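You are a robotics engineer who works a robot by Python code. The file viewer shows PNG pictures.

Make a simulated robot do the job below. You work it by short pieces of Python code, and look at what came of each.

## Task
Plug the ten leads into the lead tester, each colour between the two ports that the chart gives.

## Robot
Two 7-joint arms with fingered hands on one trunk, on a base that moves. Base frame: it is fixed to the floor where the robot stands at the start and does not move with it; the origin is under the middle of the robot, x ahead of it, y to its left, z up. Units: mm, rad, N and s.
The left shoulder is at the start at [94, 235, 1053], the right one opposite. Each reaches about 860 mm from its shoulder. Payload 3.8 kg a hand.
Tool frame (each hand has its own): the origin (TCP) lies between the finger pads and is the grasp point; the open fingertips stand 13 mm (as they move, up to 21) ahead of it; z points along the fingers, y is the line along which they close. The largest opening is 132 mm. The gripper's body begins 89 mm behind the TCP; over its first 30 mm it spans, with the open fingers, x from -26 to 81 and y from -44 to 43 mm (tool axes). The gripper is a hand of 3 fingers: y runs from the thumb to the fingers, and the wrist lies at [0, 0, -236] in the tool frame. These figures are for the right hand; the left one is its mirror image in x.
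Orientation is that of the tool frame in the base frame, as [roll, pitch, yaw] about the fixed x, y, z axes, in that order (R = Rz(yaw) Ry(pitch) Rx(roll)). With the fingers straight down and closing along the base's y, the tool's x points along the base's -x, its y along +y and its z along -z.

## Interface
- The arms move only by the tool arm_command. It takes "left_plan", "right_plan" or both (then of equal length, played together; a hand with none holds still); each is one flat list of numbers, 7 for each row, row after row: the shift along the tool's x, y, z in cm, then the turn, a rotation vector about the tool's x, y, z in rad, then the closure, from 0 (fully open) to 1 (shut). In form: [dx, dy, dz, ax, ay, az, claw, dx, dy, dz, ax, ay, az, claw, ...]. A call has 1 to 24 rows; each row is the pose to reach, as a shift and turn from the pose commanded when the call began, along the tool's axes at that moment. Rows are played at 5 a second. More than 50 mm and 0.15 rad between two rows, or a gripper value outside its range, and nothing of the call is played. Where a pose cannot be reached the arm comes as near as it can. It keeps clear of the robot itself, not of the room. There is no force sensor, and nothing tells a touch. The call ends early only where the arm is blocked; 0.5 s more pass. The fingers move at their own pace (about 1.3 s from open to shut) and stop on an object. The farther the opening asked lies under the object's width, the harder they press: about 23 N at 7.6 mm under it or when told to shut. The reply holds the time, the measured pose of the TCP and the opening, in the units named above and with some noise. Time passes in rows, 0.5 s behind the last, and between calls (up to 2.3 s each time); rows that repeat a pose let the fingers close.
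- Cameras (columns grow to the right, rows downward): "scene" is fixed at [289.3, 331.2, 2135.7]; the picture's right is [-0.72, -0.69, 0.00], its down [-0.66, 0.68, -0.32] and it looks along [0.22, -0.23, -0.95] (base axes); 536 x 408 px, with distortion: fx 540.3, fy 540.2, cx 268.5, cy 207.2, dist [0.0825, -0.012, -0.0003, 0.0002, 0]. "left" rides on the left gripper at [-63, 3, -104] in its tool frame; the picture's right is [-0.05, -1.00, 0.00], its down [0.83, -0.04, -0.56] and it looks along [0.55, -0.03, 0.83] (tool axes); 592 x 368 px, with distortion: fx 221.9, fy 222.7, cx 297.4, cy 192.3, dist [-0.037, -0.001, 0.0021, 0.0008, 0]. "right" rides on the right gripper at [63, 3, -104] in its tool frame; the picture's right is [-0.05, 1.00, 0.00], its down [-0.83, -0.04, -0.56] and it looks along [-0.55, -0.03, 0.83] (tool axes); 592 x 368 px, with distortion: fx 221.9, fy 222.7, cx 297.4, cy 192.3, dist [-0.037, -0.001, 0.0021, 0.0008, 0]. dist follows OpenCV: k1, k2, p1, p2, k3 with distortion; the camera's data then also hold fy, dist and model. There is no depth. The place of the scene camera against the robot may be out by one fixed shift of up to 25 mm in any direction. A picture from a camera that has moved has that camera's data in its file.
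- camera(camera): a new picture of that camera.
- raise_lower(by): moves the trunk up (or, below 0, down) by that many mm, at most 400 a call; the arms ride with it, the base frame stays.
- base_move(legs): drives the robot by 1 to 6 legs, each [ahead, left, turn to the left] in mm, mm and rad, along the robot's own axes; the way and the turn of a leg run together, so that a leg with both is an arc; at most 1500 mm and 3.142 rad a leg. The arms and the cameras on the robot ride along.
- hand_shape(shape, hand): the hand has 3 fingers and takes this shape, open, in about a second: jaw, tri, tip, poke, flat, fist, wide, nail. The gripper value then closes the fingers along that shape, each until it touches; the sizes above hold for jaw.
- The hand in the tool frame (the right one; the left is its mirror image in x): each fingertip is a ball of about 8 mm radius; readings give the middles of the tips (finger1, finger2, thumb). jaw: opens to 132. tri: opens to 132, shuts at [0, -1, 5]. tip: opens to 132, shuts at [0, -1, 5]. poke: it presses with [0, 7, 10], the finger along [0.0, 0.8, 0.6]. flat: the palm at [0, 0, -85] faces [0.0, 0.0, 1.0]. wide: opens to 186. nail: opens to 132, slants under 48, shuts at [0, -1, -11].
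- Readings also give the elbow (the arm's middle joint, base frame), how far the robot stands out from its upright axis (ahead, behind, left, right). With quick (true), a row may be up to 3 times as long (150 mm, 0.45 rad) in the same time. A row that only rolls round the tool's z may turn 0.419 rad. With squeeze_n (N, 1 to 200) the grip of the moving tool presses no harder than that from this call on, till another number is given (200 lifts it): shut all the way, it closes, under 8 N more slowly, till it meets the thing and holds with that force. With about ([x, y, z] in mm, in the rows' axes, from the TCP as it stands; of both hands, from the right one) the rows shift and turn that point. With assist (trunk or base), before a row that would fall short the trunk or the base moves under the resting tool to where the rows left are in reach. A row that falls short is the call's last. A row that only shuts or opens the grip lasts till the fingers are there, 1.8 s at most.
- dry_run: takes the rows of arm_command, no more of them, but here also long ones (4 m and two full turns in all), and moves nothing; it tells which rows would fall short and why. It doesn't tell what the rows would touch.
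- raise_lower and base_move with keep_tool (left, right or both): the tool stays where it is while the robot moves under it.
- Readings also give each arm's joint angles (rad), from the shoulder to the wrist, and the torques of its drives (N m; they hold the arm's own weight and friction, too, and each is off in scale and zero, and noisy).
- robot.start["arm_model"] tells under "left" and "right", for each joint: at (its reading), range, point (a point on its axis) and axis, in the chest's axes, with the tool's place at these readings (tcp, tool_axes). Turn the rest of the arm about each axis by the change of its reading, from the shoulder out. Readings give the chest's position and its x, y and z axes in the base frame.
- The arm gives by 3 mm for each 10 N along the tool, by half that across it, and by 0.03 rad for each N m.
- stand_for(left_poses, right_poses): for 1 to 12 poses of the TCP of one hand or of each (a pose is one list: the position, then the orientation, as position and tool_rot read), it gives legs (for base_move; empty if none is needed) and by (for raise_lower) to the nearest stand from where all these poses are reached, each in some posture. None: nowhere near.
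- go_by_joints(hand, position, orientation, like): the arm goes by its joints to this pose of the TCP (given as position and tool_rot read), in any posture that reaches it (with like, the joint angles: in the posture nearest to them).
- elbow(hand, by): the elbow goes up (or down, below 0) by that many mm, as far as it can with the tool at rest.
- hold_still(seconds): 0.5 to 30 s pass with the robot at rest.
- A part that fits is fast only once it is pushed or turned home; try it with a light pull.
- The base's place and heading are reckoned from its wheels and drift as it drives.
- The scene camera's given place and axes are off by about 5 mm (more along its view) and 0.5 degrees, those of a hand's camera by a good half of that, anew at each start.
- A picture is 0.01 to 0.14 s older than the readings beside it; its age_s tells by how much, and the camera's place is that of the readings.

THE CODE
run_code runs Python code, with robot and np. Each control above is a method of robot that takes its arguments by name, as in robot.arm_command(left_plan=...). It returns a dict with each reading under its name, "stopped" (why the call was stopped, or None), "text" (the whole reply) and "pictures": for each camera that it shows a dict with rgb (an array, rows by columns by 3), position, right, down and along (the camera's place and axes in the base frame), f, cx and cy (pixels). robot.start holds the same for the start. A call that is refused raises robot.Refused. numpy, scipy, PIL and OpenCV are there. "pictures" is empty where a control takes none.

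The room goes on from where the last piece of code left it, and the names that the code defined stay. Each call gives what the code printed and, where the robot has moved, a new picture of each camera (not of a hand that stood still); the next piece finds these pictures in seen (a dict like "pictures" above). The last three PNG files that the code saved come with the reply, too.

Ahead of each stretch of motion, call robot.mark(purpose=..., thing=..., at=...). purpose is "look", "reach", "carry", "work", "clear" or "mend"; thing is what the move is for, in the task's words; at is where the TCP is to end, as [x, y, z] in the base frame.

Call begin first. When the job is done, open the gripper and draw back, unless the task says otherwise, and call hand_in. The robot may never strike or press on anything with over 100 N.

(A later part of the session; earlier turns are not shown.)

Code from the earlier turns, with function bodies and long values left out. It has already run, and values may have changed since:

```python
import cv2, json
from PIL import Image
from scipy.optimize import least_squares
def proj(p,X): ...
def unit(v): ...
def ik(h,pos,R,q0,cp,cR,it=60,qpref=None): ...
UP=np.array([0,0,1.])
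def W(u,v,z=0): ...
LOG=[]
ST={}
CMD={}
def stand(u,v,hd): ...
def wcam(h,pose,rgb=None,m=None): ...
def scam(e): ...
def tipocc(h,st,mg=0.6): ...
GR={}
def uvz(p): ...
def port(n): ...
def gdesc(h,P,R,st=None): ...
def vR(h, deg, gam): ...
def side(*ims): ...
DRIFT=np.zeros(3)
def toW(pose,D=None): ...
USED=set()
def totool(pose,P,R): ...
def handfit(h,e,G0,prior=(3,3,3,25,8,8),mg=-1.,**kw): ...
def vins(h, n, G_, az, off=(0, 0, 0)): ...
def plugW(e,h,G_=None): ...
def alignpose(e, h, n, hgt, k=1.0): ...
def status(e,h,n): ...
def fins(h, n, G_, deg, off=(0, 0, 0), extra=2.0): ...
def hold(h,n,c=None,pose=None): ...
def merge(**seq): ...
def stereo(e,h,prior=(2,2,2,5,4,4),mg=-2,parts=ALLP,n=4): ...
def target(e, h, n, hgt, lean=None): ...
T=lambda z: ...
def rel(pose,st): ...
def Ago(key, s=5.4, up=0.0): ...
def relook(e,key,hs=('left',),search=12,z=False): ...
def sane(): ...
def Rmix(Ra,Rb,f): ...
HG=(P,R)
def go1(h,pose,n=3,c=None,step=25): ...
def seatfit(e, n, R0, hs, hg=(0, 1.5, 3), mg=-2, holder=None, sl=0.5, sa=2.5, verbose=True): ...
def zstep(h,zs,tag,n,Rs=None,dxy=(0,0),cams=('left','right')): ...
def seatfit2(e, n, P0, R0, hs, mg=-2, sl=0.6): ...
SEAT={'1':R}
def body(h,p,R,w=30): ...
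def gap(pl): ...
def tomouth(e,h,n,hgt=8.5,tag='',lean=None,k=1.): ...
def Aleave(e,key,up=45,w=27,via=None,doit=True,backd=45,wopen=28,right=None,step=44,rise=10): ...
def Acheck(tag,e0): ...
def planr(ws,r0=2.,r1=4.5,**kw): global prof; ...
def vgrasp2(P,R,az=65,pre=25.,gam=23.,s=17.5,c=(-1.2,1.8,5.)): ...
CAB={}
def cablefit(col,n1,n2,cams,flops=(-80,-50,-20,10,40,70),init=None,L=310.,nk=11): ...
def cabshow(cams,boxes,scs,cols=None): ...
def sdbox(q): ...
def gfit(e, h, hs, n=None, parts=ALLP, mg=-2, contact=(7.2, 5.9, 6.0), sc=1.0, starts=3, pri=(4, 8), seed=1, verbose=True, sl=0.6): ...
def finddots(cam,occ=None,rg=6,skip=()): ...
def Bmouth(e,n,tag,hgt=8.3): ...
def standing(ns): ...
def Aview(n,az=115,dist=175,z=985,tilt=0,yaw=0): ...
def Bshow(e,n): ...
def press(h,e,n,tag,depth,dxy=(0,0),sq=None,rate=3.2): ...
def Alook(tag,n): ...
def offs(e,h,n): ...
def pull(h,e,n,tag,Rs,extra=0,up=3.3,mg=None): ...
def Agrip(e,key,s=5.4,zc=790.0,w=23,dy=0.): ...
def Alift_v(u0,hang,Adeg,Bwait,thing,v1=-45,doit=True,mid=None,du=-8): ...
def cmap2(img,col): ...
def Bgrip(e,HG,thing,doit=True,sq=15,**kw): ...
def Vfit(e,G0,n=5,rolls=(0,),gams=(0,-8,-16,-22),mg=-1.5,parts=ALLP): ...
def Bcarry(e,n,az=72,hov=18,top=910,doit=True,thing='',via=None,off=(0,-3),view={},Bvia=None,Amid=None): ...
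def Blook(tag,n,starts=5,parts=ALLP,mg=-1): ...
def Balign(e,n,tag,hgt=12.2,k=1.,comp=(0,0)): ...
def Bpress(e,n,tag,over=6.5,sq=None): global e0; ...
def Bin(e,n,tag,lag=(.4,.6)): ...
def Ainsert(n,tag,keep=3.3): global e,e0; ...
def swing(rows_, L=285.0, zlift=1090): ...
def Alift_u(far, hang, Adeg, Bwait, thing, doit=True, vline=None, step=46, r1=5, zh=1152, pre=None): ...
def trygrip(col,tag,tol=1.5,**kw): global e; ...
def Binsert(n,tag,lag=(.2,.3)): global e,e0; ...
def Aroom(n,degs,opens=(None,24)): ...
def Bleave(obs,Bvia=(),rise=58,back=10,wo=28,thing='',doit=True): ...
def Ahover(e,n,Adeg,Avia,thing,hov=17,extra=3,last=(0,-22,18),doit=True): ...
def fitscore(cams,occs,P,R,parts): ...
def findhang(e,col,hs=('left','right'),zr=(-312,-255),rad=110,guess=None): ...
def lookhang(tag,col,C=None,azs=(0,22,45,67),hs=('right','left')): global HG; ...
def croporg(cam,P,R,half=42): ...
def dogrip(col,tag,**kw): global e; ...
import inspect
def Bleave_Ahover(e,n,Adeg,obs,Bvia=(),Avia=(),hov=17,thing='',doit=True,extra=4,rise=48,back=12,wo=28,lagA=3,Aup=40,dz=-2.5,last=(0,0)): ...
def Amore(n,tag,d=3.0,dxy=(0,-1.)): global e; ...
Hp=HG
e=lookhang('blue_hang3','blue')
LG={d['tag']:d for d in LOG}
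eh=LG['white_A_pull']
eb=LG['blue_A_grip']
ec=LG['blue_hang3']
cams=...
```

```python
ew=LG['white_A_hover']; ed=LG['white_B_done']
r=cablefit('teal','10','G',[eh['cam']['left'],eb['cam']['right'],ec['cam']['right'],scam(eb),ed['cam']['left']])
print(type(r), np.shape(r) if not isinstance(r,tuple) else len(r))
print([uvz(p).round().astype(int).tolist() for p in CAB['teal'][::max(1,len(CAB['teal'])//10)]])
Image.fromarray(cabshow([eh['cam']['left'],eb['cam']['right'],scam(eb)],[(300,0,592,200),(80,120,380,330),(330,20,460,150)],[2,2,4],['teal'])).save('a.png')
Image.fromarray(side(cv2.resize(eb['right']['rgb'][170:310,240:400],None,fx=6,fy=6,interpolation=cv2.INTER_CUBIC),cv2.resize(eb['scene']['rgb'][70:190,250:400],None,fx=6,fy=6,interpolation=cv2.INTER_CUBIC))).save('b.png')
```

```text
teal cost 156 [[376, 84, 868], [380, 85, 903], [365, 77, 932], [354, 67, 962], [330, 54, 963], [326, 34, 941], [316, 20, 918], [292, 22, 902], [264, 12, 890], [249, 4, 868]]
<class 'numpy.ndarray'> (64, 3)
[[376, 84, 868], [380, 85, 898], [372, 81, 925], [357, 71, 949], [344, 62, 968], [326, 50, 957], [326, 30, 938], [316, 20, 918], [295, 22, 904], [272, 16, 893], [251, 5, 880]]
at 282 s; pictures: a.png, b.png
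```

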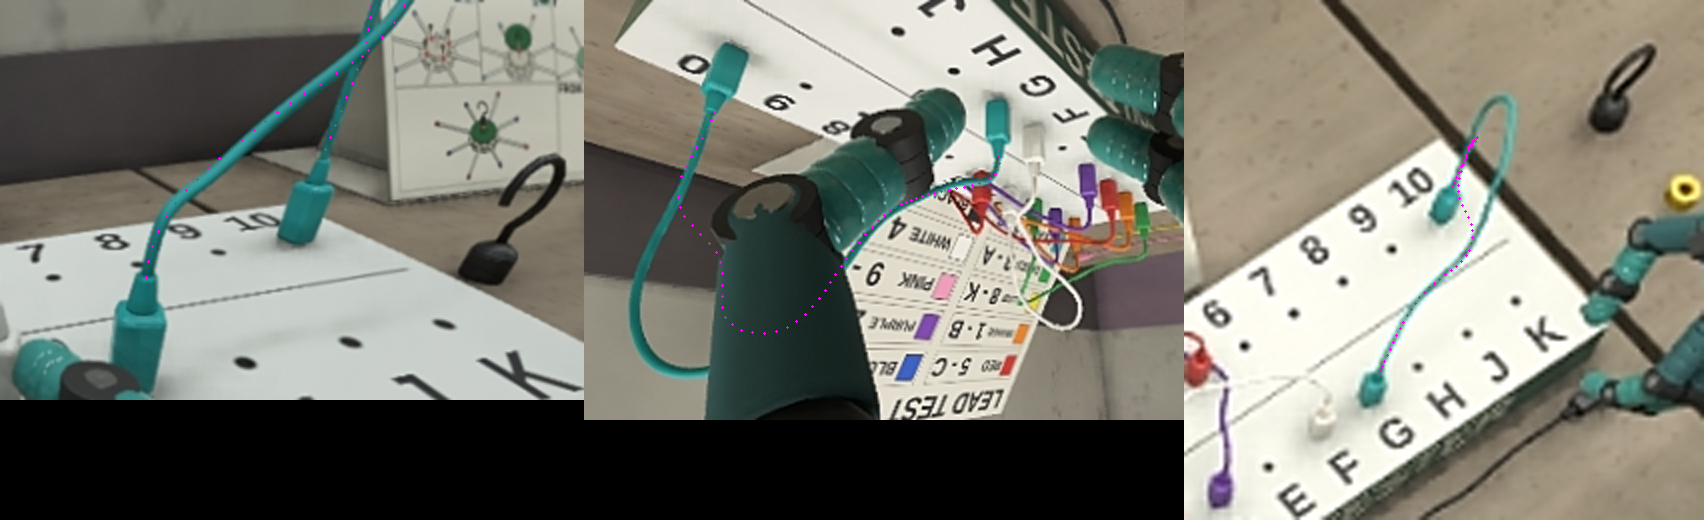

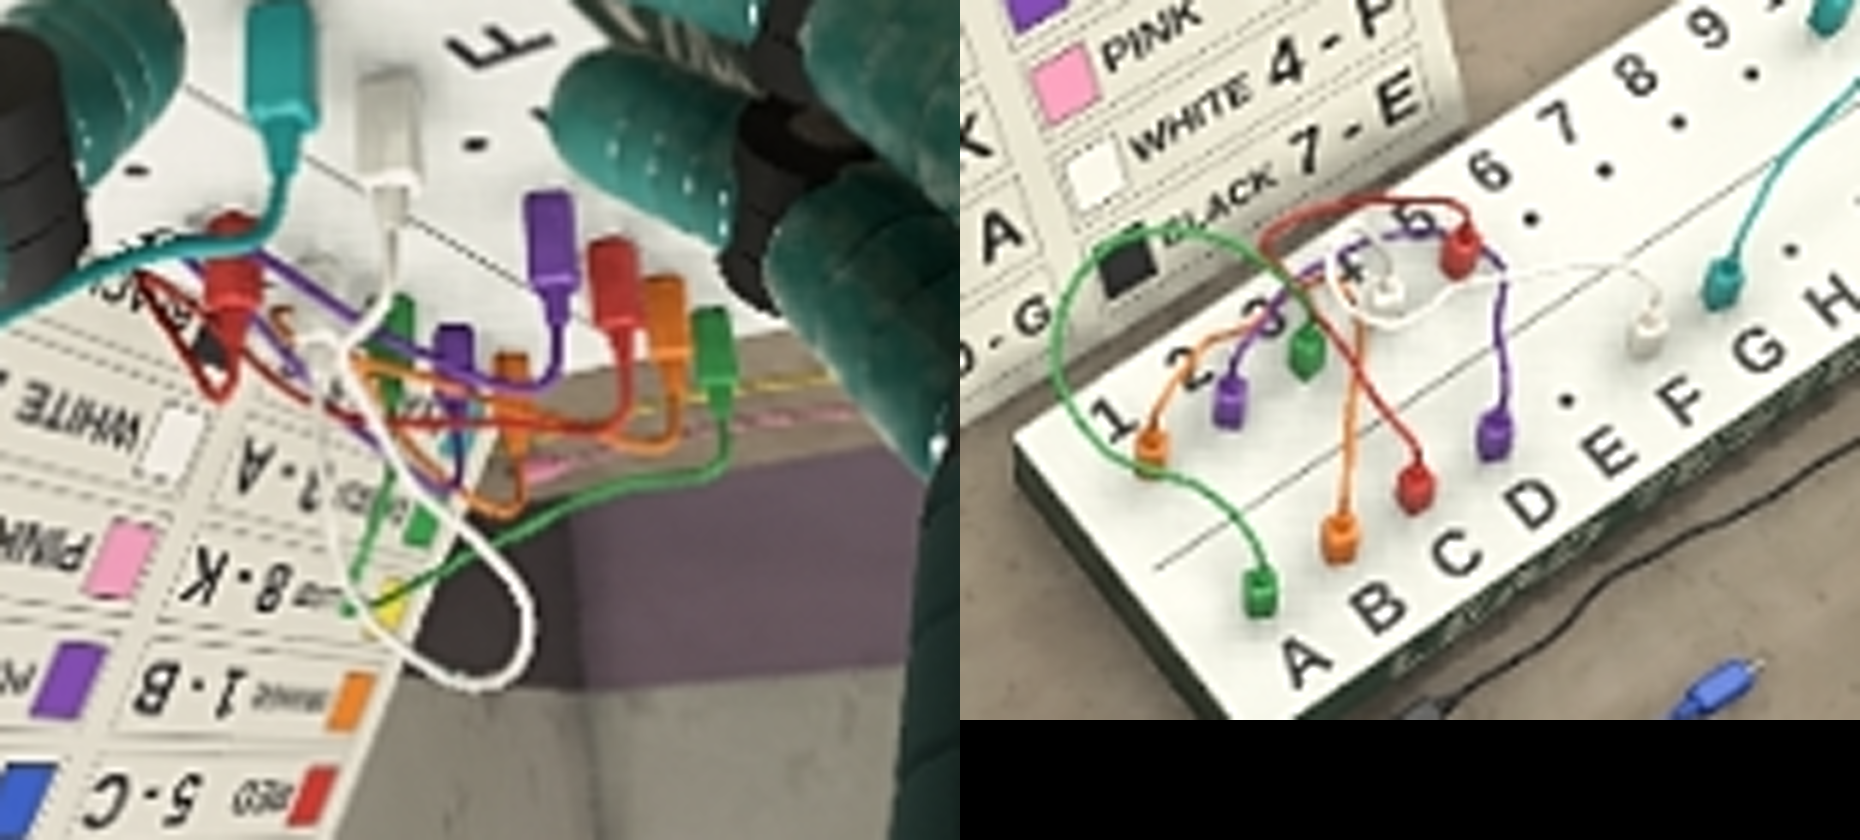

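```python
from scipy.interpolate import CubicSpline
def cablehand(col,n1,n2,obs,init,L=310.,nk=12,ends=None):
    a,b=(port(n1)+[0,0,38],port(n2)+[0,0,38]) if ends is None else ends
    I=np.array([a]+[W(*p) for p in init]+[b]); s=np.r_[0,np.cumsum(np.linalg.norm(np.diff(I,axis=0),axis=1))]; t=np.linspace(0,1,nk)
    X0=CubicSpline(s/s[-1],I)(t)[1:-1]; tt=np.linspace(0,1,400)
    cv=lambda x:CubicSpline(t,np.r_[[a],x.reshape(-1,3),[b]],bc_type=((1,[0,0,L]),(1,[0,0,-L])))
    def f(x):
        c=cv(x); P=c(tt); r=[]
        for cam,pts in obs:
            q=proj(cam,P); d=np.linalg.norm(q[None]-np.array(pts,float)[:,None],axis=2); i=np.clip(d.argmin(1),1,398); tg=q[i+1]-q[i-1]; tg/=np.linalg.norm(tg,axis=1)[:,None]+1e-9
            dd=np.array(pts,float)-q[i]; r+=[tg[:,0]*dd[:,1]-tg[:,1]*dd[:,0],.3*(tg*dd).sum(1)]
        t2=np.linspace(0,1,40); r.append((np.linalg.norm(c(t2,1),axis=1)/L-1)*4); r.append((c(t2,2)/L**2*12).ravel())
        return np.concatenate(r)
    o=least_squares(f,X0.ravel(),loss='soft_l1'); CAB[col]=cv(o.x)(np.linspace(0,1,64))
    print(col,'cost %.0f'%o.cost,[uvz(p).round().astype(int).tolist() for p in CAB[col][::6]])
T_=lambda pts,x0,y0,s,ox=0:[((x-ox)/s+x0-.5,y/s+y0-.5) for x,y in pts]
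cablehand('teal','10','G',[(eb['cam']['right'],T_([(705,110),(680,190),(650,250),(635,300),(645,350),(680,373),(710,372),(850,258),(900,210),(950,185),(990,178),(998,155)],80,120,2,584)),
 (scam(eb),T_([(1455,185),(1472,145),(1487,105),(1503,97),(1513,120),(1505,160),(1480,225),(1440,280),(1405,325),(1380,370)],330,20,4,1184)),
 (eh['cam']['left'],T_([(150,270),(160,215),(200,180),(280,115),(360,50),(410,5),(325,160),(350,80),(378,5)],300,0,2))],[(385,90,920),(400,95,970),(365,65,965),(320,35,920),(265,12,892)])
cablehand('white','4','F',[(eb['cam']['right'],T_([(392,240),(385,295),(345,345),(375,410),(440,490),(510,575),(528,630),(490,685),(420,670),(360,600),(330,510),(322,420),(320,370)],240,170,6)),
 (scam(eb),T_([(1655,300),(1635,275),(1590,265),(1520,272),(1460,288),(1420,315),(1385,326),(1345,305),(1330,265),(1345,238),(1365,233),(1380,262)],250,70,6,960)),
 (eh['cam']['left'],[(292,125),(280,106),(230,103),(180,100),(120,88),(60,72),(0,58),(172,125),(130,90),(80,40),(30,10),(0,2)])],[(115,85,920),(90,70,975),(110,35,950),(160,35,905),(200,15,888)])
Image.fromarray(cabshow([eh['cam']['left'],eb['cam']['right'],scam(eb)],[(0,0,592,200),(80,120,380,330),(250,20,460,190)],[1,2,3],['teal','white'])).save('a.png')
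```

```text
teal cost 25 [[376, 84, 868], [378, 85, 899], [382, 86, 929], [383, 84, 958], [374, 68, 980], [357, 46, 979], [339, 32, 957], [322, 26, 933], [301, 25, 909], [274, 16, 892], [251, 7, 880]]
white cost 72 [[123, 85, 868], [99, 97, 908], [69, 92, 944], [48, 70, 954], [41, 40, 981], [62, 47, 972], [71, 54, 916], [99, 53, 906], [131, 52, 894], [177, 38, 887], [206, 10, 881]]
at 282 s; pictures: a.png
```

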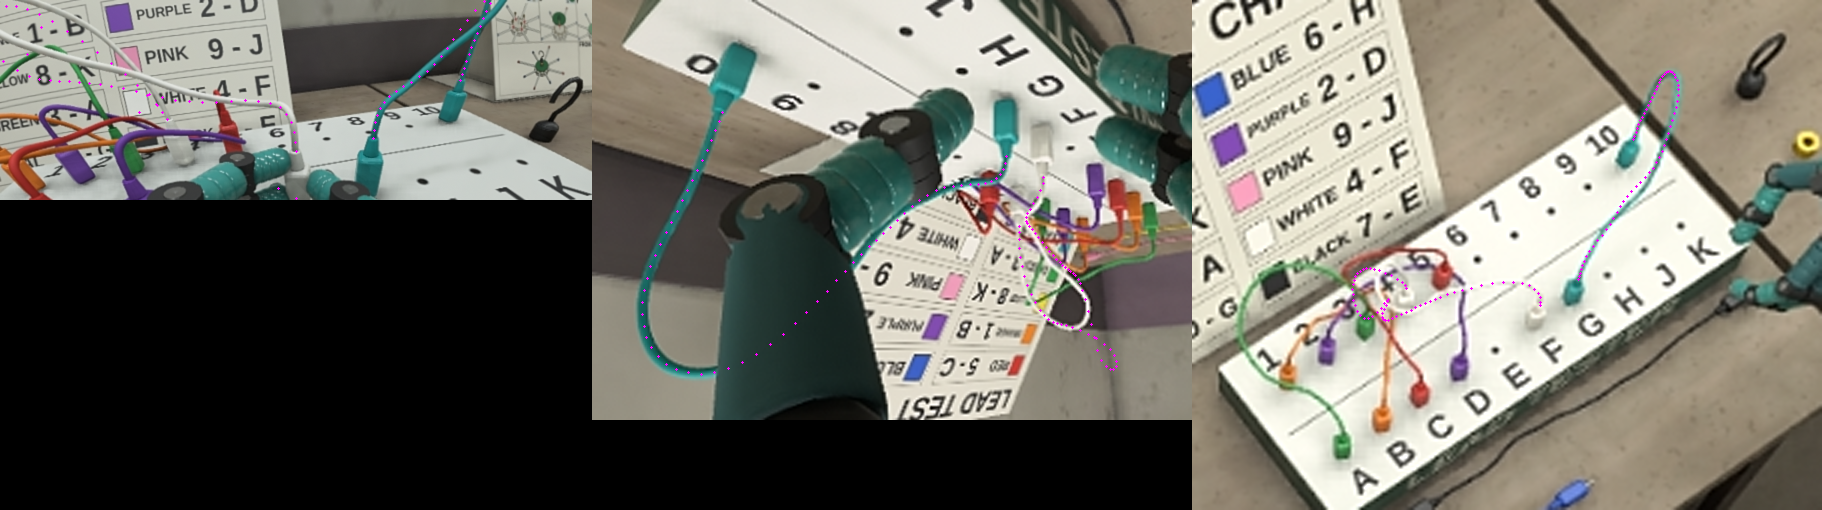

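```python
cablehand('white','4','F',[(eb['cam']['right'],T_([(392,240),(385,295),(345,345),(375,410),(440,490),(510,575),(528,630),(490,685),(420,670),(360,600),(330,510),(322,420),(320,370)],240,170,6)),
 (scam(eb),T_([(1655,300),(1635,275),(1590,265),(1520,272),(1460,288),(1420,315),(1385,326),(1345,305),(1330,265),(1345,238),(1365,233),(1380,262)],250,70,6,960)),
 (eh['cam']['left'],[(292,125),(280,106),(230,103),(180,100),(120,88),(60,72),(0,58),(172,125),(130,90),(80,40),(30,10),(0,2)])],[(115,88,905),(95,80,940),(75,55,952),(85,45,925),(135,48,895),(190,25,887)])
def obst():
    o={k:(CAB[k],2.2) for k in CAB}
    for n in USED: o[n]=(port(n)+np.outer([4,12,20,26],UP),8.)
    return o
def handS(h,p,R,w=None,st=None):
    st=dict(ST if st is None else st)
    if w: st[h+'_fingertips']=[[-12,w/2+8,5],[12,w/2+8,5],[0,-w/2-9,4]]
    S=[(p+R@c,r) for c,r in tipocc(h,st,0)]; sx=1 if h=='right' else -1
    for x,sg in((12,1),(-12,1),(0,-1)):
        for f in (.33,.66,1): S.append((p+R@np.array([x,sg*(41-14*f),-44-50*f]),13))
    S+=[(p+R@np.array(c),r) for c,r in [([0,15,-112],29),([0,-15,-112],29),([0,0,-150],40),([0,0,-195],40),([0,0,-236],42),([66*sx,3,-110],19),([45*sx,3,-125],10)]]
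    return np.array([s[0] for s in S]),np.array([s[1] for s in S])
def clear(h,pose,w=None,k=3):
    C,r=handS(h,pose[0],pose[1],w); o=[(round(float((np.linalg.norm(C[:,None]-P[None],axis=2)-r[:,None]-q).min()),0),n) for n,(P,q) in obst().items()]
    return sorted(o)[:k]
def los(c,pt,extra=(),k=3):
    d=unit(pt-c); Ln=np.linalg.norm(pt-c); o=[]
    for n,(P,q) in list(obst().items())+list(extra):
        t=np.clip((P-c)@d,1,Ln); dist=np.linalg.norm(P-c-t[:,None]*d,axis=1)-q; o.append((round(float((dist*Ln/t).min()),0),n))
    return sorted(o)[:k]
def camof(h,p,R): return p+R@np.array([63 if h=='right' else -63,3,-104.])
def ownocc(p,R):
    C,r=handS('left',p,R); P,Rg=GR['left']; pl_=np.array([p+R@(P-s*Rg[:,0]) for s in(-5,4,12,20,26)]); cab=np.array([p+R@(P-s*Rg[:,0]) for s in range(32,70,4)])
    return [('Afing',(C[:39],r[:39])),('Aplug',(pl_,8.)),('Acab',(cab,3.))]
for az in (40,55,72,90):
    t=vins('right','6',GR['right'],az,(0,0,0)); print(az,clear('right',t),'open',clear('right',t,24),'los',los(camof('right',*t),port('6')))
tb=vins('right','6',GR['right'],60,(0,0,12)); Cb,rb_=handS('right',*tb)
for az in (120,135,150,165):
  for z in (895,925):
    for tilt,yaw in((9,14),(16,14),(9,-16)):
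        t=Aview('6',az,185,z,tilt,yaw); print(az,z,tilt,yaw,uvz(t[0]).round(),clear('left',t,k=1),los(camof('left',*t),port('6')+[0,0,3],ownocc(*t)+[('B',(Cb,rb_))]))
```

```text
white cost 20 [[123, 85, 868], [114, 92, 896], [93, 99, 916], [77, 88, 940], [69, 59, 946], [73, 47, 924], [101, 53, 908], [128, 52, 895], [158, 48, 886], [188, 32, 888], [206, 10, 881]]
40 [(6.0, '5'), (6.0, 'white'), (8.0, 'red')] open [(2.0, '5'), (3.0, 'red'), (5.0, 'purp')] los [(28.0, 'purp'), (34.0, '5'), (58.0, 'red')]
55 [(9.0, '5'), (10.0, 'white'), (11.0, 'red')] open [(4.0, 'purp'), (6.0, '5'), (8.0, 'white')] los [(28.0, 'purp'), (34.0, '5'), (57.0, 'red')]
72 [(10.0, 'purp'), (12.0, '5'), (13.0, 'white')] open [(5.0, 'purp'), (8.0, 'white'), (11.0, '5')] los [(28.0, 'purp'), (34.0, '5'), (57.0, 'red')]
90 [(9.0, 'purp'), (13.0, '5'), (15.0, 'white')] open [(8.0, 'purp'), (10.0, 'white'), (17.0, '5')] los [(28.0, 'purp'), (34.0, '5'), (57.0, 'red')]
120 895 9 14 [ 47.  -8. 895.] [(-8.0, 'org')] [(0.0, 'purp'), (17.0, 'B'), (18.0, '5')]
120 895 16 14 [ 47.  -8. 895.] [(-7.0, 'org')] [(2.0, 'purp'), (17.0, 'B'), (18.0, '5')]
120 895 9 -16 [ 47.  -8. 895.] [(-10.0, 'green')] [(3.0, 'purp'), (11.0, '5'), (18.0, 'B')]
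120 925 9 14 [ 47.  -8. 925.] [(15.0, 'org')] [(5.0, 'purp'), (14.0, 'white'), (16.0, 'B')]
120 925 16 14 [ 47.  -8. 925.] [(15.0, 'org')] [(8.0, 'purp'), (9.0, 'white'), (16.0, 'B')]
120 925 9 -16 [ 47.  -8. 925.] [(13.0, 'org')] [(-5.0, 'Afing'), (6.0, 'purp'), (9.0, 'white')]
135 895 9 14 [ 76. -46. 895.] [(29.0, 'org')] [(11.0, 'purp'), (15.0, 'B'), (25.0, 'white')]
135 895 16 14 [ 76. -46. 895.] [(27.0, 'org')] [(12.0, 'purp'), (15.0, 'B'), (21.0, 'white')]
135 895 9 -16 [ 76. -46. 895.] [(15.0, 'org')] [(-1.0, 'purp'), (17.0, 'B'), (21.0, '5')]
135 925 9 14 [ 76. -46. 925.] [(35.0, 'org')] [(12.0, 'purp'), (14.0, 'B'), (17.0, 'white')]
135 925 16 14 [ 76. -46. 925.] [(36.0, 'org')] [(13.0, 'B'), (13.0, 'purp'), (13.0, 'white')]
135 925 9 -16 [ 76. -46. 925.] [(24.0, 'org')] [(-5.0, 'Afing'), (5.0, 'purp'), (15.0, 'white')]
150 895 9 14 [115. -76. 895.] [(65.0, 'D')] [(13.0, 'B'), (20.0, 'purp'), (28.0, 'white')]
150 895 16 14 [115. -76. 895.] [(66.0, 'D')] [(12.0, 'B'), (20.0, 'purp'), (23.0, 'white')]
150 895 9 -16 [115. -76. 895.] [(54.0, 'org')] [(15.0, 'B'), (15.0, 'purp'), (21.0, 'Afing')]
150 925 9 14 [115. -76. 925.] [(73.0, 'org')] [(12.0, 'B'), (18.0, 'Afing'), (19.0, 'Aplug')]
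150 925 16 14 [115. -76. 925.] [(74.0, 'org')] [(11.0, 'B'), (15.0, 'white'), (21.0, 'purp')]
150 925 9 -16 [115. -76. 925.] [(59.0, 'org')] [(-5.0, 'Afing'), (13.0, 'B'), (16.0, 'purp')]
165 895 9 14 [159. -94. 895.] [(87.0, 'D')] [(11.0, 'B'), (17.0, 'white'), (18.0, 'F')]
165 895 16 14 [159. -94. 895.] [(89.0, 'D')] [(10.0, 'B'), (17.0, 'white'), (22.0, 'F')]
165 895 9 -16 [159. -94. 895.] [(81.0, 'D')] [(12.0, 'B'), (21.0, 'Afing'), (23.0, 'purp')]
165 925 9 14 [159. -94. 925.] [(97.0, 'purp')] [(9.0, 'B'), (15.0, 'white'), (18.0, 'Afing')]
165 925 16 14 [159. -94. 925.] [(99.0, 'purp')] [(8.0, 'B'), (13.0, 'white'), (26.0, 'purp')]
165 925 9 -16 [159. -94. 925.] [(91.0, 'purp')] [(-5.0, 'Afing'), (11.0, 'B'), (20.0, 'white')]
at 282 s; pictures: none, as the robot has not moved
```

```python
def pathclear(pl,e=None):
    for h in pl:
        o=[]
        for p,R,c in pl[h]:
            t=toW((p,R),DRIFT); w=None if c>.99 else 132*(1-c); m=clear(h,t,w,k=1)[0]
            if c>.99:
                P,Rg=GR[h]; C=np.array([t[0]+t[1]@(P-s*Rg[:,0]) for s in(-9,-4,4,12,20)]); r=np.array([2.2,2.2,8,8,8])
                m=min([m]+[(round(float((np.linalg.norm(C[:,None]-Q[None],axis=2)-r[:,None]-q).min())),'p-'+n) for n,(Q,q) in obst().items()])
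            o.append('%d%s'%(m[0],m[1] if m[0]<25 else ''))
        print(h,' '.join(o))
pl=Bcarry(e,'6',az=75,hov=18,top=908,off=(0,-3),view=dict(az=145,dist=178,z=908,tilt=9),thing='blue lead, plug for port 6',doit=False); pathclear(pl)
print([uvz(x[0]).round().astype(int).tolist() for x in pl['left']])
```

```text
span [270. 242. 205. 182. 171. 166. 166. 168. 171. 171. 172. 172. 172.] gap 63.0
   left 0 [ 1.09  0.62 -0.2   1.68  2.03 -1.28  0.81] 0.000 [-144. -339. 1002.]
   left 6 [ 0.66  0.71 -0.25  2.12  1.34 -0.76  1.24] 0.000 [-172. -457.  933.]
   left 12 [ 0.3   0.34 -0.3   2.12  0.48 -0.6   1.45] 0.000 [ -55. -550.  843.]
   right 0 [ 1.55  0.95 -1.3   1.88  1.48 -1.1  -1.48] 0.000 [ 588. -113. 1144.]
   right 6 [ 1.72  0.75 -1.26  1.21  1.75 -1.38 -1.85] 0.000 [ 512. -101. 1171.]
   right 12 [ 1.66  0.56 -1.3   0.82  1.74 -1.35 -2.06] 0.000 [ 459. -105. 1133.]
[[208, -70, 853], [208, -61, 869], [208, -47, 890], [207, -28, 902], [206, -4, 904], [205, 21, 907], [204, 46, 909], [203, 70, 911], [202, 83, 899], [202, 84, 874], [202, 85, 854], [202, 86, 842], [202, 86, 838]]
dry 13 rows: every row is in reach
left 214 202 187 173 161 148 134 117 91 68 56 52 52
right 45 47 51 41 25 18p-white 27 43 35 25 21red 185 165
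[[162, -83, 1147], [157, -81, 1134], [150, -79, 1116], [143, -76, 1097], [137, -74, 1079], [130, -71, 1061], [124, -69, 1042], [118, -67, 1015], [112, -64, 983], [107, -62, 952], [103, -61, 928], [100, -60, 913], [100, -60, 908]]
at 282 s; pictures: scene
```

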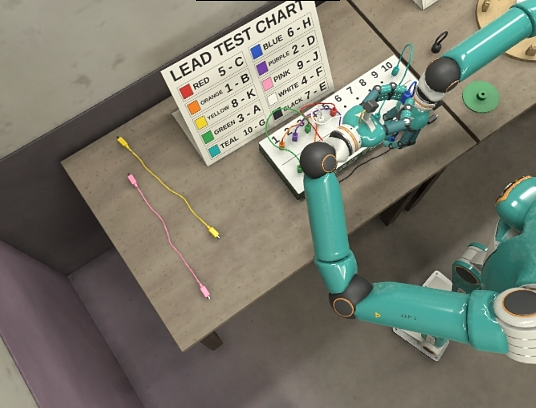

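```python
pl=Bcarry(e,'6',az=75,hov=18,top=908,off=(0,-3),view=dict(az=145,dist=178,z=908,tilt=9),thing='blue lead, plug for port 6')
e=Blook('blue_B_hover','6'); e0=e
```

```text
span [270. 242. 205. 182. 171. 166. 166. 168. 171. 171. 172. 172. 172.] gap 63.0
   left 0 [ 1.09  0.62 -0.2   1.68  2.03 -1.28  0.81] 0.000 [-144. -339. 1002.]
   left 6 [ 0.66  0.71 -0.25  2.12  1.34 -0.76  1.24] 0.000 [-172. -457.  933.]
   left 12 [ 0.3   0.34 -0.3   2.12  0.48 -0.6   1.45] 0.000 [ -55. -550.  843.]
   right 0 [ 1.55  0.95 -1.3   1.88  1.48 -1.1  -1.48] 0.000 [ 588. -113. 1144.]
   right 6 [ 1.72  0.75 -1.26  1.21  1.75 -1.38 -1.85] 0.000 [ 512. -101. 1171.]
   right 12 [ 1.66  0.56 -1.3   0.82  1.74 -1.35 -2.06] 0.000 [ 459. -105. 1133.]
[[208, -70, 853], [208, -61, 869], [208, -47, 890], [207, -28, 902], [206, -4, 904], [205, 21, 907], [204, 46, 909], [203, 70, 911], [202, 83, 899], [202, 84, 874], [202, 85, 854], [202, 86, 842], [202, 86, 838]]
dry 13 rows: every row is in reach
left rows 13 err [-1.   1.2 -1.1] [-0. -5.  3.]
right rows 13 err [1.6 0.1 1. ] [ 2. -5. -4.]
left uvz [ 98.5 -60.8 906.9] w 9.6 q [ 0.29  0.31 -0.28  2.11  0.51 -0.61  1.4 ] elb [ -46. -551.  839.]
right uvz [201.8  92.  871.3] w 3.3 q [ 1.65  0.55 -1.28  0.81  1.72 -1.36 -2.06] elb [ 458. -106. 1129.]
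base uv [ 290. -535.] hd 15.1 chest [31.7, -295.9, 1156.8] out [684.0, 280.0, 395.0, 342.0]
drift [-2.2  -6.12 -1.91]
  left ['6', '7', '8', 'H', 'J', 'K'] corr [ 0.2 -0.2 -0.2  0.8 -0.7 -0.1] res [0.1 0.1 0.1 0.  0.1 0.1]
  right ['6', 'E'] corr [-0.1  0.1 -0.7 -0.3 -0.4 -0.6] res [0.1 0.1]
[[12.5, 13.1, 6.0], [-12.0, 5.2, 4.5], [0.3, -8.9, 2.5]]
port 6 face u,v,z [ 0.7  0.9 18.4] tip [0.7 1.  8.6] lean 0.4
gfit ('right', 'left') gam 10.7 side -8.8 | f1 [-15.2  -4.8 -12.4] f2 [-19.9  13.3   5.3] th [-17.5  -3.7  12.9] | tip [ 7.5  0.  30.6] sd [5.6 6.5 6. ] score [0.75, 0.74, 0.74, 0.74, 0.52] spread [0.  0.5 0.5 0.5 1.8]
port 6 face u,v,z [ 1.4  1.1 19.5] tip [1.5 1.4 9.7] lean 1.8
at 285 s; pictures: scene, right, left, a.png
```

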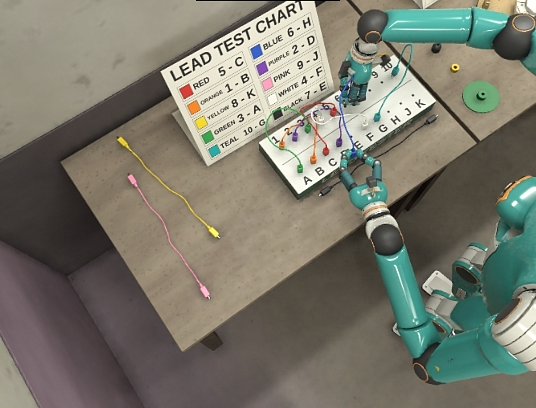

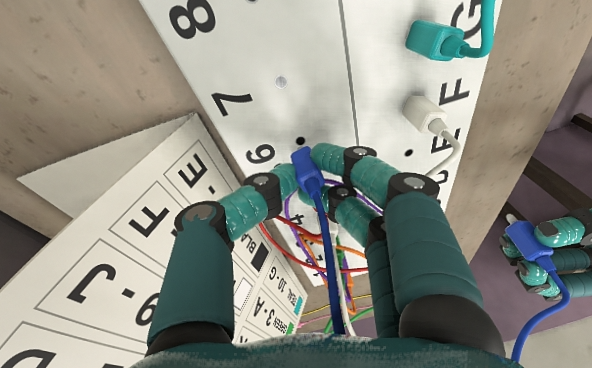

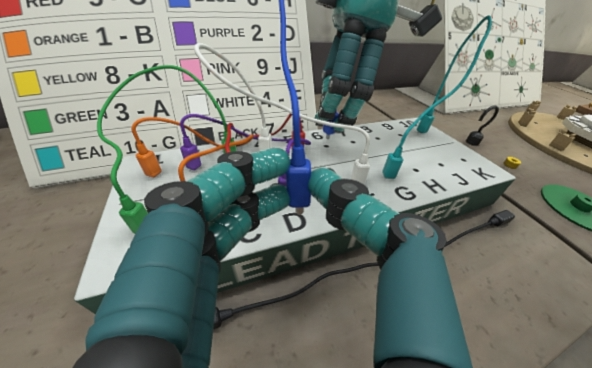

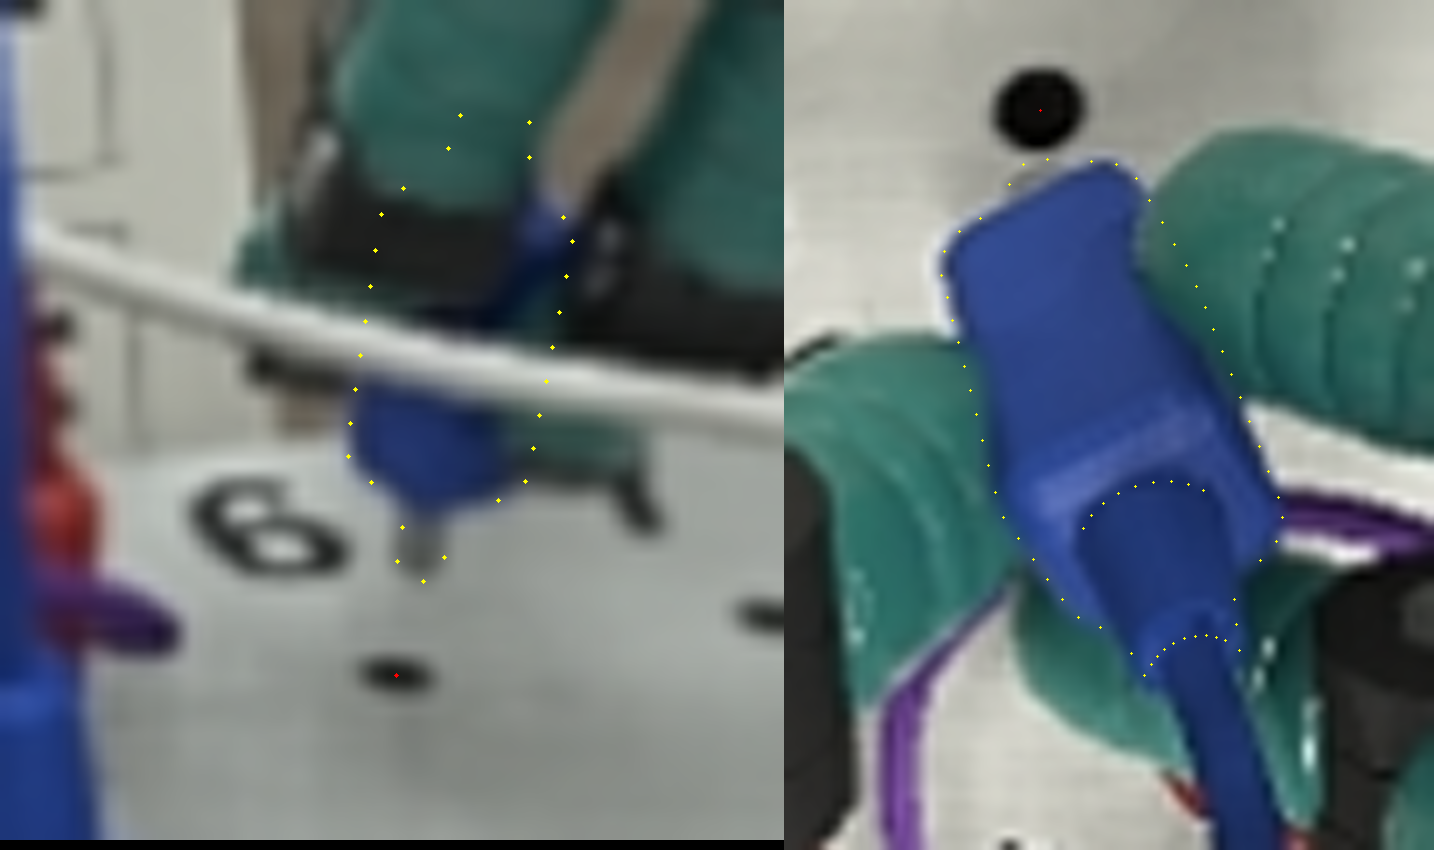

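```python
robot.mark(purpose='carry',thing='blue lead, plug for port 6',at=[float(x) for x in CMD['right'][0]-[0,0,7]])
e=Balign(e,'6','blue_B_al',k=.6)
```

```text
right rows 2 err [1.3 1.6 0.8] [ 3. -3. -4.]
drift [-2.09 -6.74 -1.67]
  left ['6', '7', '8', 'H', 'J', 'K'] corr [ 0.1  0.3 -0.3  0.5 -0.5  0.3] res [0.1 0.1 0.1 0.  0.1 0. ]
  right ['E'] corr [-0.1 -0.3 -0.3 -0.2 -0.1  0.3] res [0.]
[[12.5, 13.1, 6.0], [-12.0, 5.2, 4.5], [0.3, -8.9, 2.5]]
port 6 face u,v,z [-0.7  0.3 12.3] tip [-0.7  0.4  2.5] lean 0.6
gfit ('right', 'left') gam 9.0 side -7.8 | f1 [-15.3  -4.2 -12.6] f2 [-19.5  13.9   5.3] th [-17.7  -3.3  12.7] | tip [ 7.2  0.2 30.7] sd [5.7 7.1 5.8] score [0.77, 0.77, 0.77] spread [0. 0. 0.]
port 6 face u,v,z [-0.8  0.3 12.3] tip [-1.1  0.3  2.5] lean 1.9
at 285 s; pictures: scene, right, a.png
```

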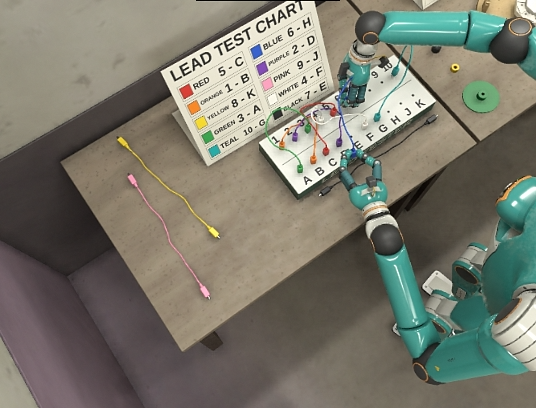

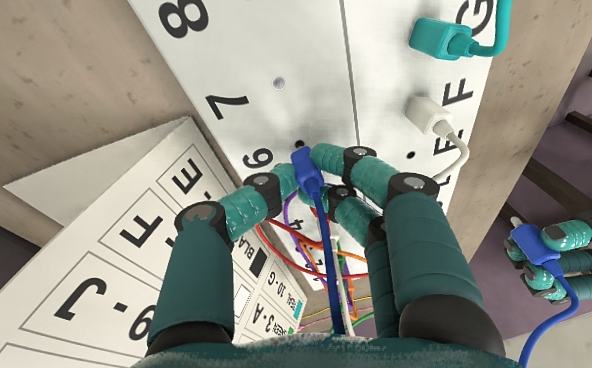

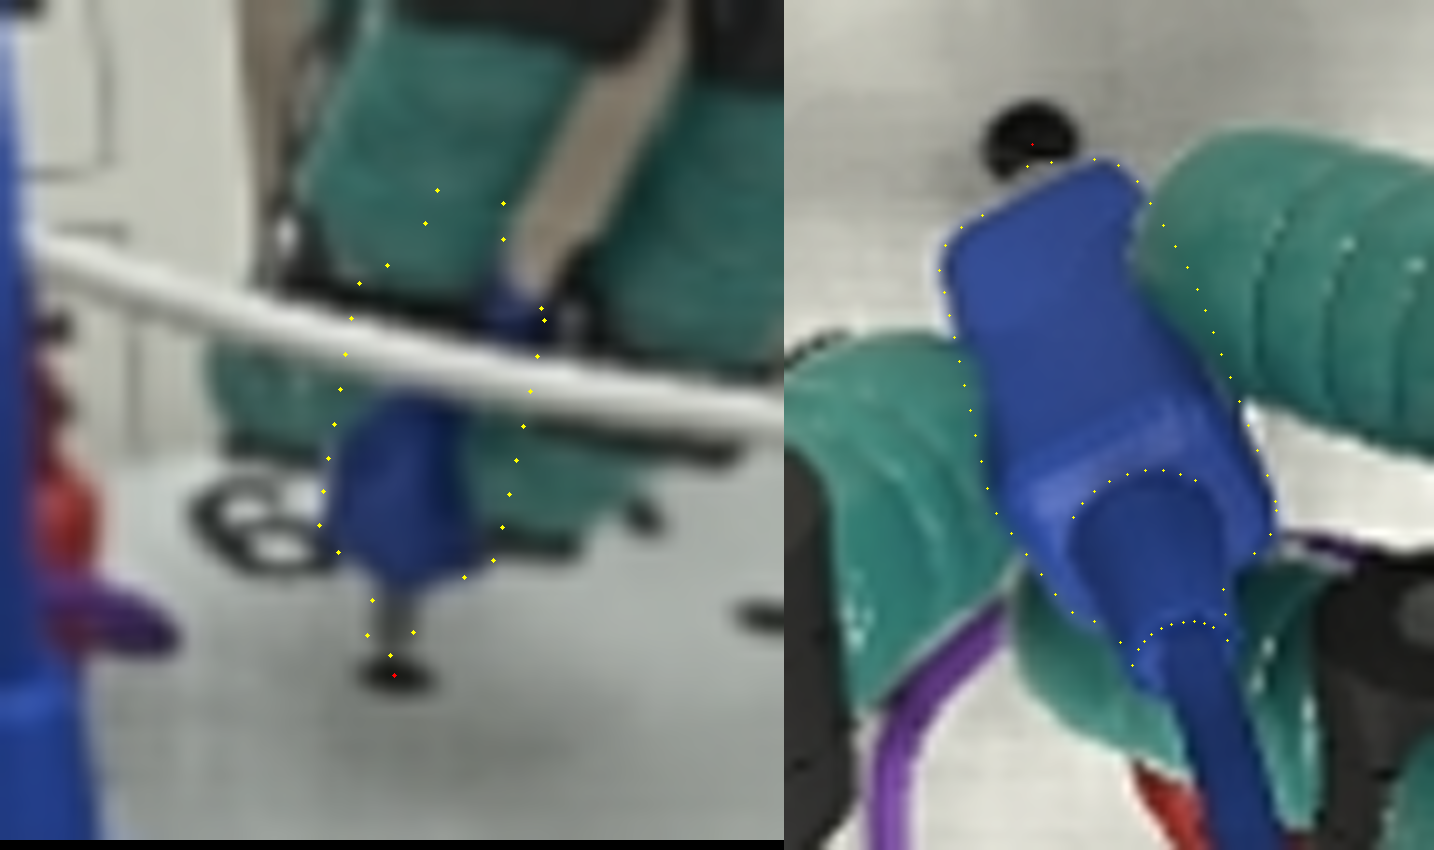

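```python
def Binsert(n,tag,lag=(.2,.3),deep=8.0,up=3.0):
    global e,e0
    ea=e; e=Bin(e,n,tag+'_in',lag); o,hg=offs(e,'right',n)
    if o[2]>-1.2: print('not in'); return False
    e0=ea; Rs=plugW(e,'right')[1]
    e=press('right',e,n,tag+'_press',hg+deep,(-o[0]*.5,-o[1]*.5))
    P,R,im=seatfit(e,n,Rs,('right','left'),hg=(0,2,4,7),mg=-1); GR['right']=totool(e['W']['right'],P,R); Bshow(e,n); SEAT[n]=R
    if P[2]-port(n)[2]>.7: print('not flush'); return False
    e=pull('right',e,n,tag+'_pull',R,extra=0,up=up,mg=-1)
    if e['hgt']<.8: USED.add(n); return True
robot.mark(purpose='work',thing='blue plug into port 6',at=[float(x) for x in CMD['right'][0]-[0,0,12]])
print(Binsert('6','blue_B',lag=(-.2,.1)))
```

```text
right rows 2 err [0.3 1.  1.2] [ 1. -6. -3.]
force [1.4 0.9 1.2]
port 6 face u,v,z [0.5 0.1 7.3] tip [ 0.2  0.1 -2.5] lean 1.9
gfit ('right', 'left') gam 8.1 side -8.2 | f1 [-15.3  -4.7 -12.5] f2 [-19.1  13.9   5. ] th [-17.3  -3.1  12.8] | tip [ 6.6  0.1 30.6] sd [5.6 7.1 5.9] score [0.8, 0.8, 0.8] spread [0. 0. 0.]
port 6 face u,v,z [0.2 0.3 7.5] tip [-0.3  0.4 -2.3] lean 2.8
right rows 5 err [0.6 0.8 8. ] [ 9. -8. -5.]
blue_B_press cmd z 841.7 z 849.8 force [2.8 1.  9.3] [[12.0, 12.9, 5.0], [-12.0, 4.3, 4.3], [0.3, -8.9, 2.5]]
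port 6 face u,v,z [ 0.1  0.7 -1.5] tip [ -0.4   0.9 -11.2] lean 3.1
seat 6 ('right', 'left') height 0.0 +-0.4 others [np.float64(-0.0), np.float64(-0.0), np.float64(2.9)] play [0.4 0.2] lean [ 2.2 -0.5] roll -0.8 score 0.75
right rows 2 err [ 0.9  0.3 -2.5] [-1. -5. -4.]
blue_B_pull cmd z 852.8 z 851.2 force [ 3.9  2.3 -4. ] w 3.5
port 6 face u,v,z [ 0.1 -0.7  1.4] tip [-0.2 -0.7 -8.4] lean 1.8
seat 6 ('right', 'left') height 0.3 +-0.4 others [np.float64(0.3)] play [ 0.2 -0.1] lean [ 2.5 -1.6] roll -0.7 score 0.85
True
at 289 s; pictures: scene, right, a.png
```

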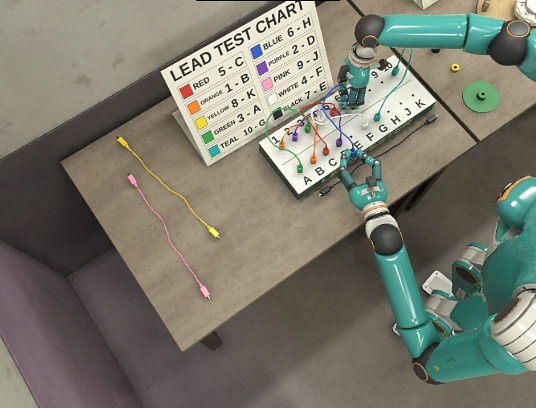

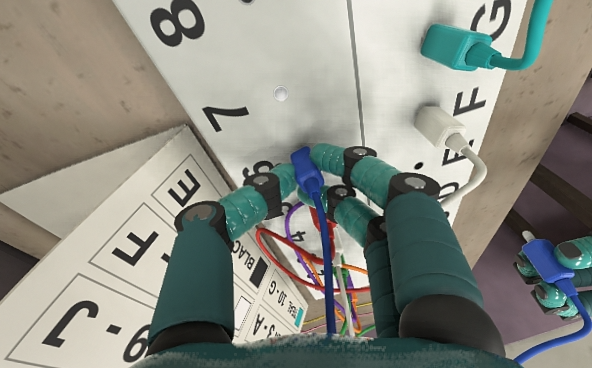

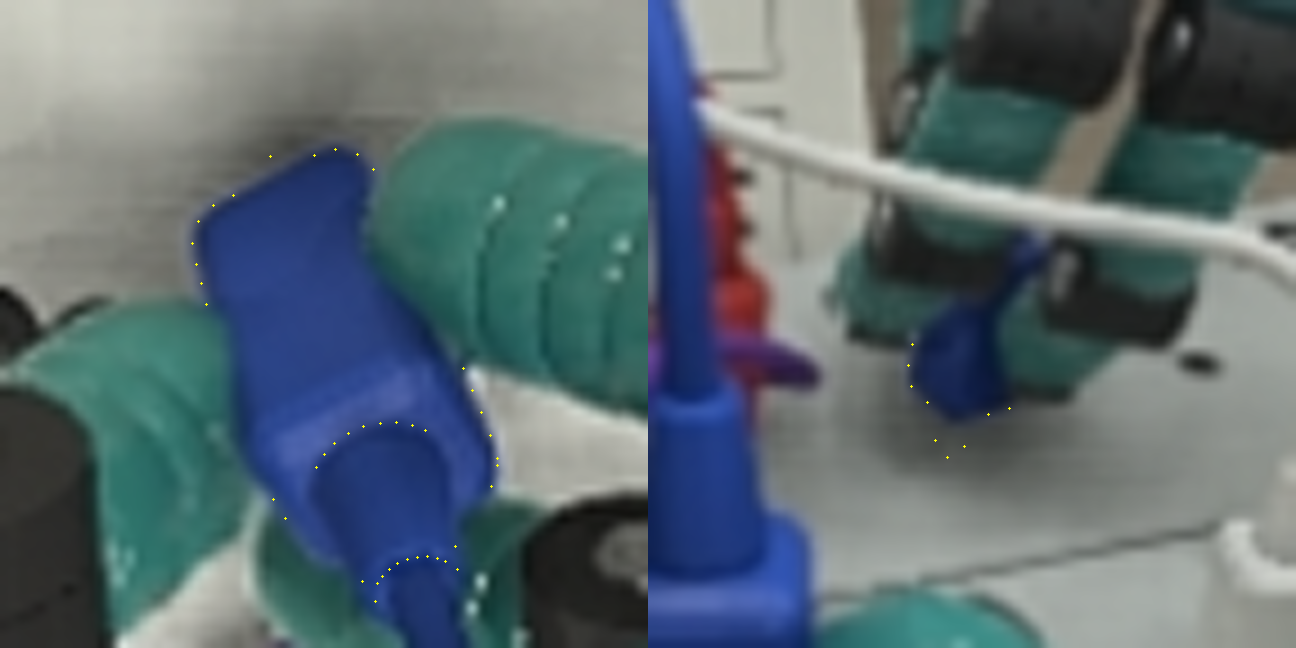

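```python
GR['left'],im=handfit('left',e,GR['left'],mg=-2,prior=(2,2,2,6,4,4),spread=(1,1,1,3,2,2),n=6); print(gdesc('left',*GR['left'],e['st']),GR['left'][0].round(1))
Aroom('H',(8,6,4,2,0))
for d in (0,3,6):
    t=fins('left','H',GR['left'],d,(0,0,0),3); print(d,clear('left',t),clear('left',t,21))
for ob in [(426,-80,918,58),(415,-70,918,62),(425,-60,918,66)]:
    t=(W(*ob[:3]),vR('right',ob[3],30)); Ca,ra_=handS('left',*fins('left','H',GR['left'],4,(0,0,12),3)); Cb,rb_=handS('right',*t,36)
    print(ob,clear('right',t,36),los(camof('right',*t),port('H')+[0,0,3],[('A',(Ca,ra_)),('B',(Cb[:39],rb_[:39]))]))
pl=Bleave_Ahover(e,'H',4,(W(426,-80,918),vR('right',58,30)),Bvia=[W(235,20,945),W(300,-68,948)],Avia=[W(215,-62,905)],rise=58,back=8,wo=26,lagA=6,Aup=16,last=(0,-16),extra=3,thing='blue lead, plug for port H',doit=False); pathclear(pl)
```

```text
left gam -88.8 side -4.8 | f1 [-30.8 -12.1   4.4] f2 [ -7.1 -11.9   4.8] th [-16.9  14.2   4.5] | tip [27.9 -4.4  9.6] {'rms': 0.63, 'n': 146, 'sd': array([0.34, 0.06, 0.48, 0.54, 0.37, 0.12]), 'score': [0.67, 0.66, 0.64, 0.64], 'tipspread': array([0. , 0.7, 0.8, 0.8])}
tilt 1.1 yaw 4.8 roll 2.5 | f1 [-30.8 -12.1   4.4] f2 [ -7.1 -11.9   4.8] th [-16.9  14.2   4.5] | tip [27.9 -4.4  9.6] [18.1 -3.6  9.4]
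8 [[41.3, 6.6], [33.2, 3.5]]
6 [[40.3, 5.4], [31.8, 2.4]]
4 [[39.3, 4.2], [30.5, 1.0]]
2 [[38.3, 3.0], [29.2, -0.4]]
0 [[37.3, 1.8], [27.9, -1.8]]
0 [(3.0, 'G'), (8.0, 'teal'), (38.0, 'F')] [(-0.0, 'G'), (5.0, 'teal'), (29.0, 'F')]
3 [(5.0, 'G'), (10.0, 'teal'), (39.0, 'F')] [(2.0, 'G'), (7.0, 'teal'), (31.0, 'F')]
6 [(7.0, 'G'), (12.0, 'teal'), (41.0, 'F')] [(4.0, 'G'), (9.0, 'teal'), (33.0, 'F')]
(426, -80, 918, 58) [(127.0, 'teal'), (147.0, '10'), (177.0, 'G')] [(-7.0, 'A'), (34.0, 'G'), (39.0, 'B')]
(415, -70, 918, 62) [(110.0, 'teal'), (133.0, '10'), (165.0, 'G')] [(-6.0, 'A'), (34.0, 'G'), (39.0, 'B')]
(425, -60, 918, 66) [(111.0, 'teal'), (127.0, '10'), (170.0, 'G')] [(-4.0, 'A'), (34.0, 'G'), (43.0, 'B')]
gap [110. 110. 110. 113. 109. 100.  99. 104. 109. 102.  93.  88.  88.  79.  68.  65.  66.]
   left 0 [ 0.29  0.31 -0.28  2.12  0.51 -0.62  1.4 ] 0.000 [ -47. -550.  840.]
   left 6 [ 0.29  0.31 -0.28  2.12  0.51 -0.62  1.4 ] 0.000 [ -47. -550.  840.]
   left 12 [ 0.05 -0.37 -0.48  1.96 -0.28 -0.45  1.35] 0.000 [ 181. -577.  856.]
   left 16 [ 0.3  -0.4  -0.57  1.5  -1.44 -0.51  2.57] 0.000 [ 180. -511.  861.]
   right 0 [ 1.62  0.52 -1.26  0.76  1.71 -1.36 -2.09] 0.000 [ 452. -108. 1118.]
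   right 6 [ 1.63  0.94 -1.21  1.57  1.66 -1.28 -1.56] 0.000 [ 580. -110. 1168.]
   right 12 [ 1.31  1.66 -1.19  2.35  1.4  -0.83 -1.23] 0.000 [ 765. -240. 1210.]
   right 16 [ 1.25  1.76 -1.21  2.38  1.38 -0.72 -1.27] 0.000 [ 780. -266. 1223.]
A [[108, -60, 908], [132, -60, 907], [165, -61, 906], [198, -61, 905], [227, -54, 901], [254, -37, 892], [278, -20, 882], [283, -7, 871], [284, -3, 866]]
B [[203, 89, 859], [207, 88, 885], [214, 76, 912], [224, 48, 929], [237, 19, 942], [256, -9, 946], [277, -37, 947], [300, -62, 947], [331, -71, 941], [365, -74, 933], [399, -77, 924], [419, -79, 920], [426, -80, 918]]
dry 17 rows: every row is in reach
right -14p-6 56 56 13white 27 34 45 31 30 46 59 80 108 127 133 133 133
left 51 51 51 51 51 51 51 51 53 55 60 53 45 27 20G 10G 6G
at 289 s; pictures: scene
```

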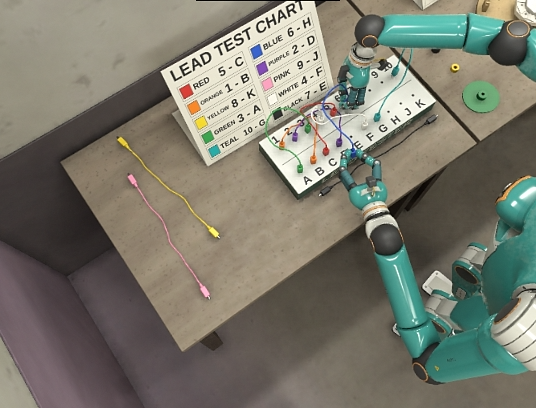

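```python
def obsearch(n,Adeg,cands,st):
    Ca,ra_=handS('left',*fins('left',n,GR['left'],Adeg,(0,0,14),3))
    for ob in cands:
        t=(W(*ob[:3]),vR('right',ob[3],ob[4])); Cb,rb_=handS('right',*t,36); c=camof('right',*t); cam=wcam('right',t)
        q,er,P=ik('right',*t,[1.35,1.46,-1.2,2.2,1.21,-.93,-.98],*stand(*st))
        print(ob,'clr',clear('right',t,36,1),'los',los(c,port(n)+[0,0,4],[('A',(Ca,ra_)),('B',(Cb[:39],rb_[:39]))],2),'dist %.0f'%np.linalg.norm(c-port(n)),proj(cam,port(n))[0].round(),q.round(2),'%.3f'%er)
obsearch('H',4,[(420,-40,900,72,30),(420,-25,900,80,30),(410,-20,890,85,30),(400,-30,885,80,35),(400,-45,880,75,38),(410,-60,880,68,38),(420,-10,905,90,30),(390,-35,900,75,30)],(325,-535,15))
```

```text
(420, -40, 900, 72, 30) clr [(93.0, 'teal')] los [(1.0, 'A'), (34.0, 'G')] dist 275 [301. 185.] [ 1.31  1.54 -1.24  2.12  1.59 -0.77 -1.69] 0.000
(420, -25, 900, 80, 30) clr [(76.0, 'teal')] los [(4.0, 'A'), (34.0, 'G')] dist 271 [297. 183.] [ 1.32  1.5  -1.23  2.    1.76 -0.82 -1.99] 0.000
(410, -20, 890, 85, 30) clr [(65.0, 'teal')] los [(6.0, 'A'), (28.0, 'B')] dist 257 [291. 186.] [ 1.32  1.44 -1.23  1.93  1.81 -0.85 -2.12] 0.000
(400, -30, 885, 80, 35) clr [(72.0, 'teal')] los [(5.0, 'A'), (24.0, 'B')] dist 248 [289. 178.] [ 1.27  1.47 -1.24  2.01  1.74 -0.69 -1.99] 0.000
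(400, -45, 880, 75, 38) clr [(87.0, '10')] los [(4.0, 'A'), (20.0, 'B')] dist 251 [285. 178.] [ 1.23  1.52 -1.27  2.11  1.6  -0.56 -1.8 ] 0.000
(410, -60, 880, 68, 38) clr [(108.0, '10')] los [(4.0, 'A'), (28.0, 'B')] dist 265 [290. 183.] [ 1.19  1.57 -1.27  2.23  1.33 -0.54 -1.46] 0.000
(420, -10, 905, 90, 30) clr [(58.0, 'teal')] los [(8.0, 'A'), (29.0, 'B')] dist 271 [291. 179.] [ 1.33  1.44 -1.2   1.86  1.92 -0.93 -2.3 ] 0.000
(390, -35, 900, 75, 30) clr [(71.0, 'teal')] los [(-1.0, 'A'), (27.0, 'B')] dist 248 [291. 172.] [ 1.35  1.44 -1.24  2.07  1.58 -0.81 -1.69] 0.000
at 289 s; pictures: none, as the robot has not moved
```

```python
obs=(W(385,-28,896),vR('right',82,31))
pl=Bleave(obs,Bvia=[W(240,15,948),W(300,-48,945)],rise=60,back=8,wo=26,thing='blue lead, plug in port 6',doit=False); pathclear(pl)
```

```text
gap 102.0
   right 0 [ 1.62  0.52 -1.26  0.76  1.71 -1.36 -2.09] 0.000 [ 452. -108. 1118.]
   right 12 [ 1.19  1.48 -1.09  2.    1.76 -0.85 -2.04] 0.000 [ 746. -210. 1166.]
dry 13 rows: every row is in reach
right -14p-6 56 56 15white 29 34 44 27 23teal 22teal 42 61 67
at 289 s; pictures: scene
```

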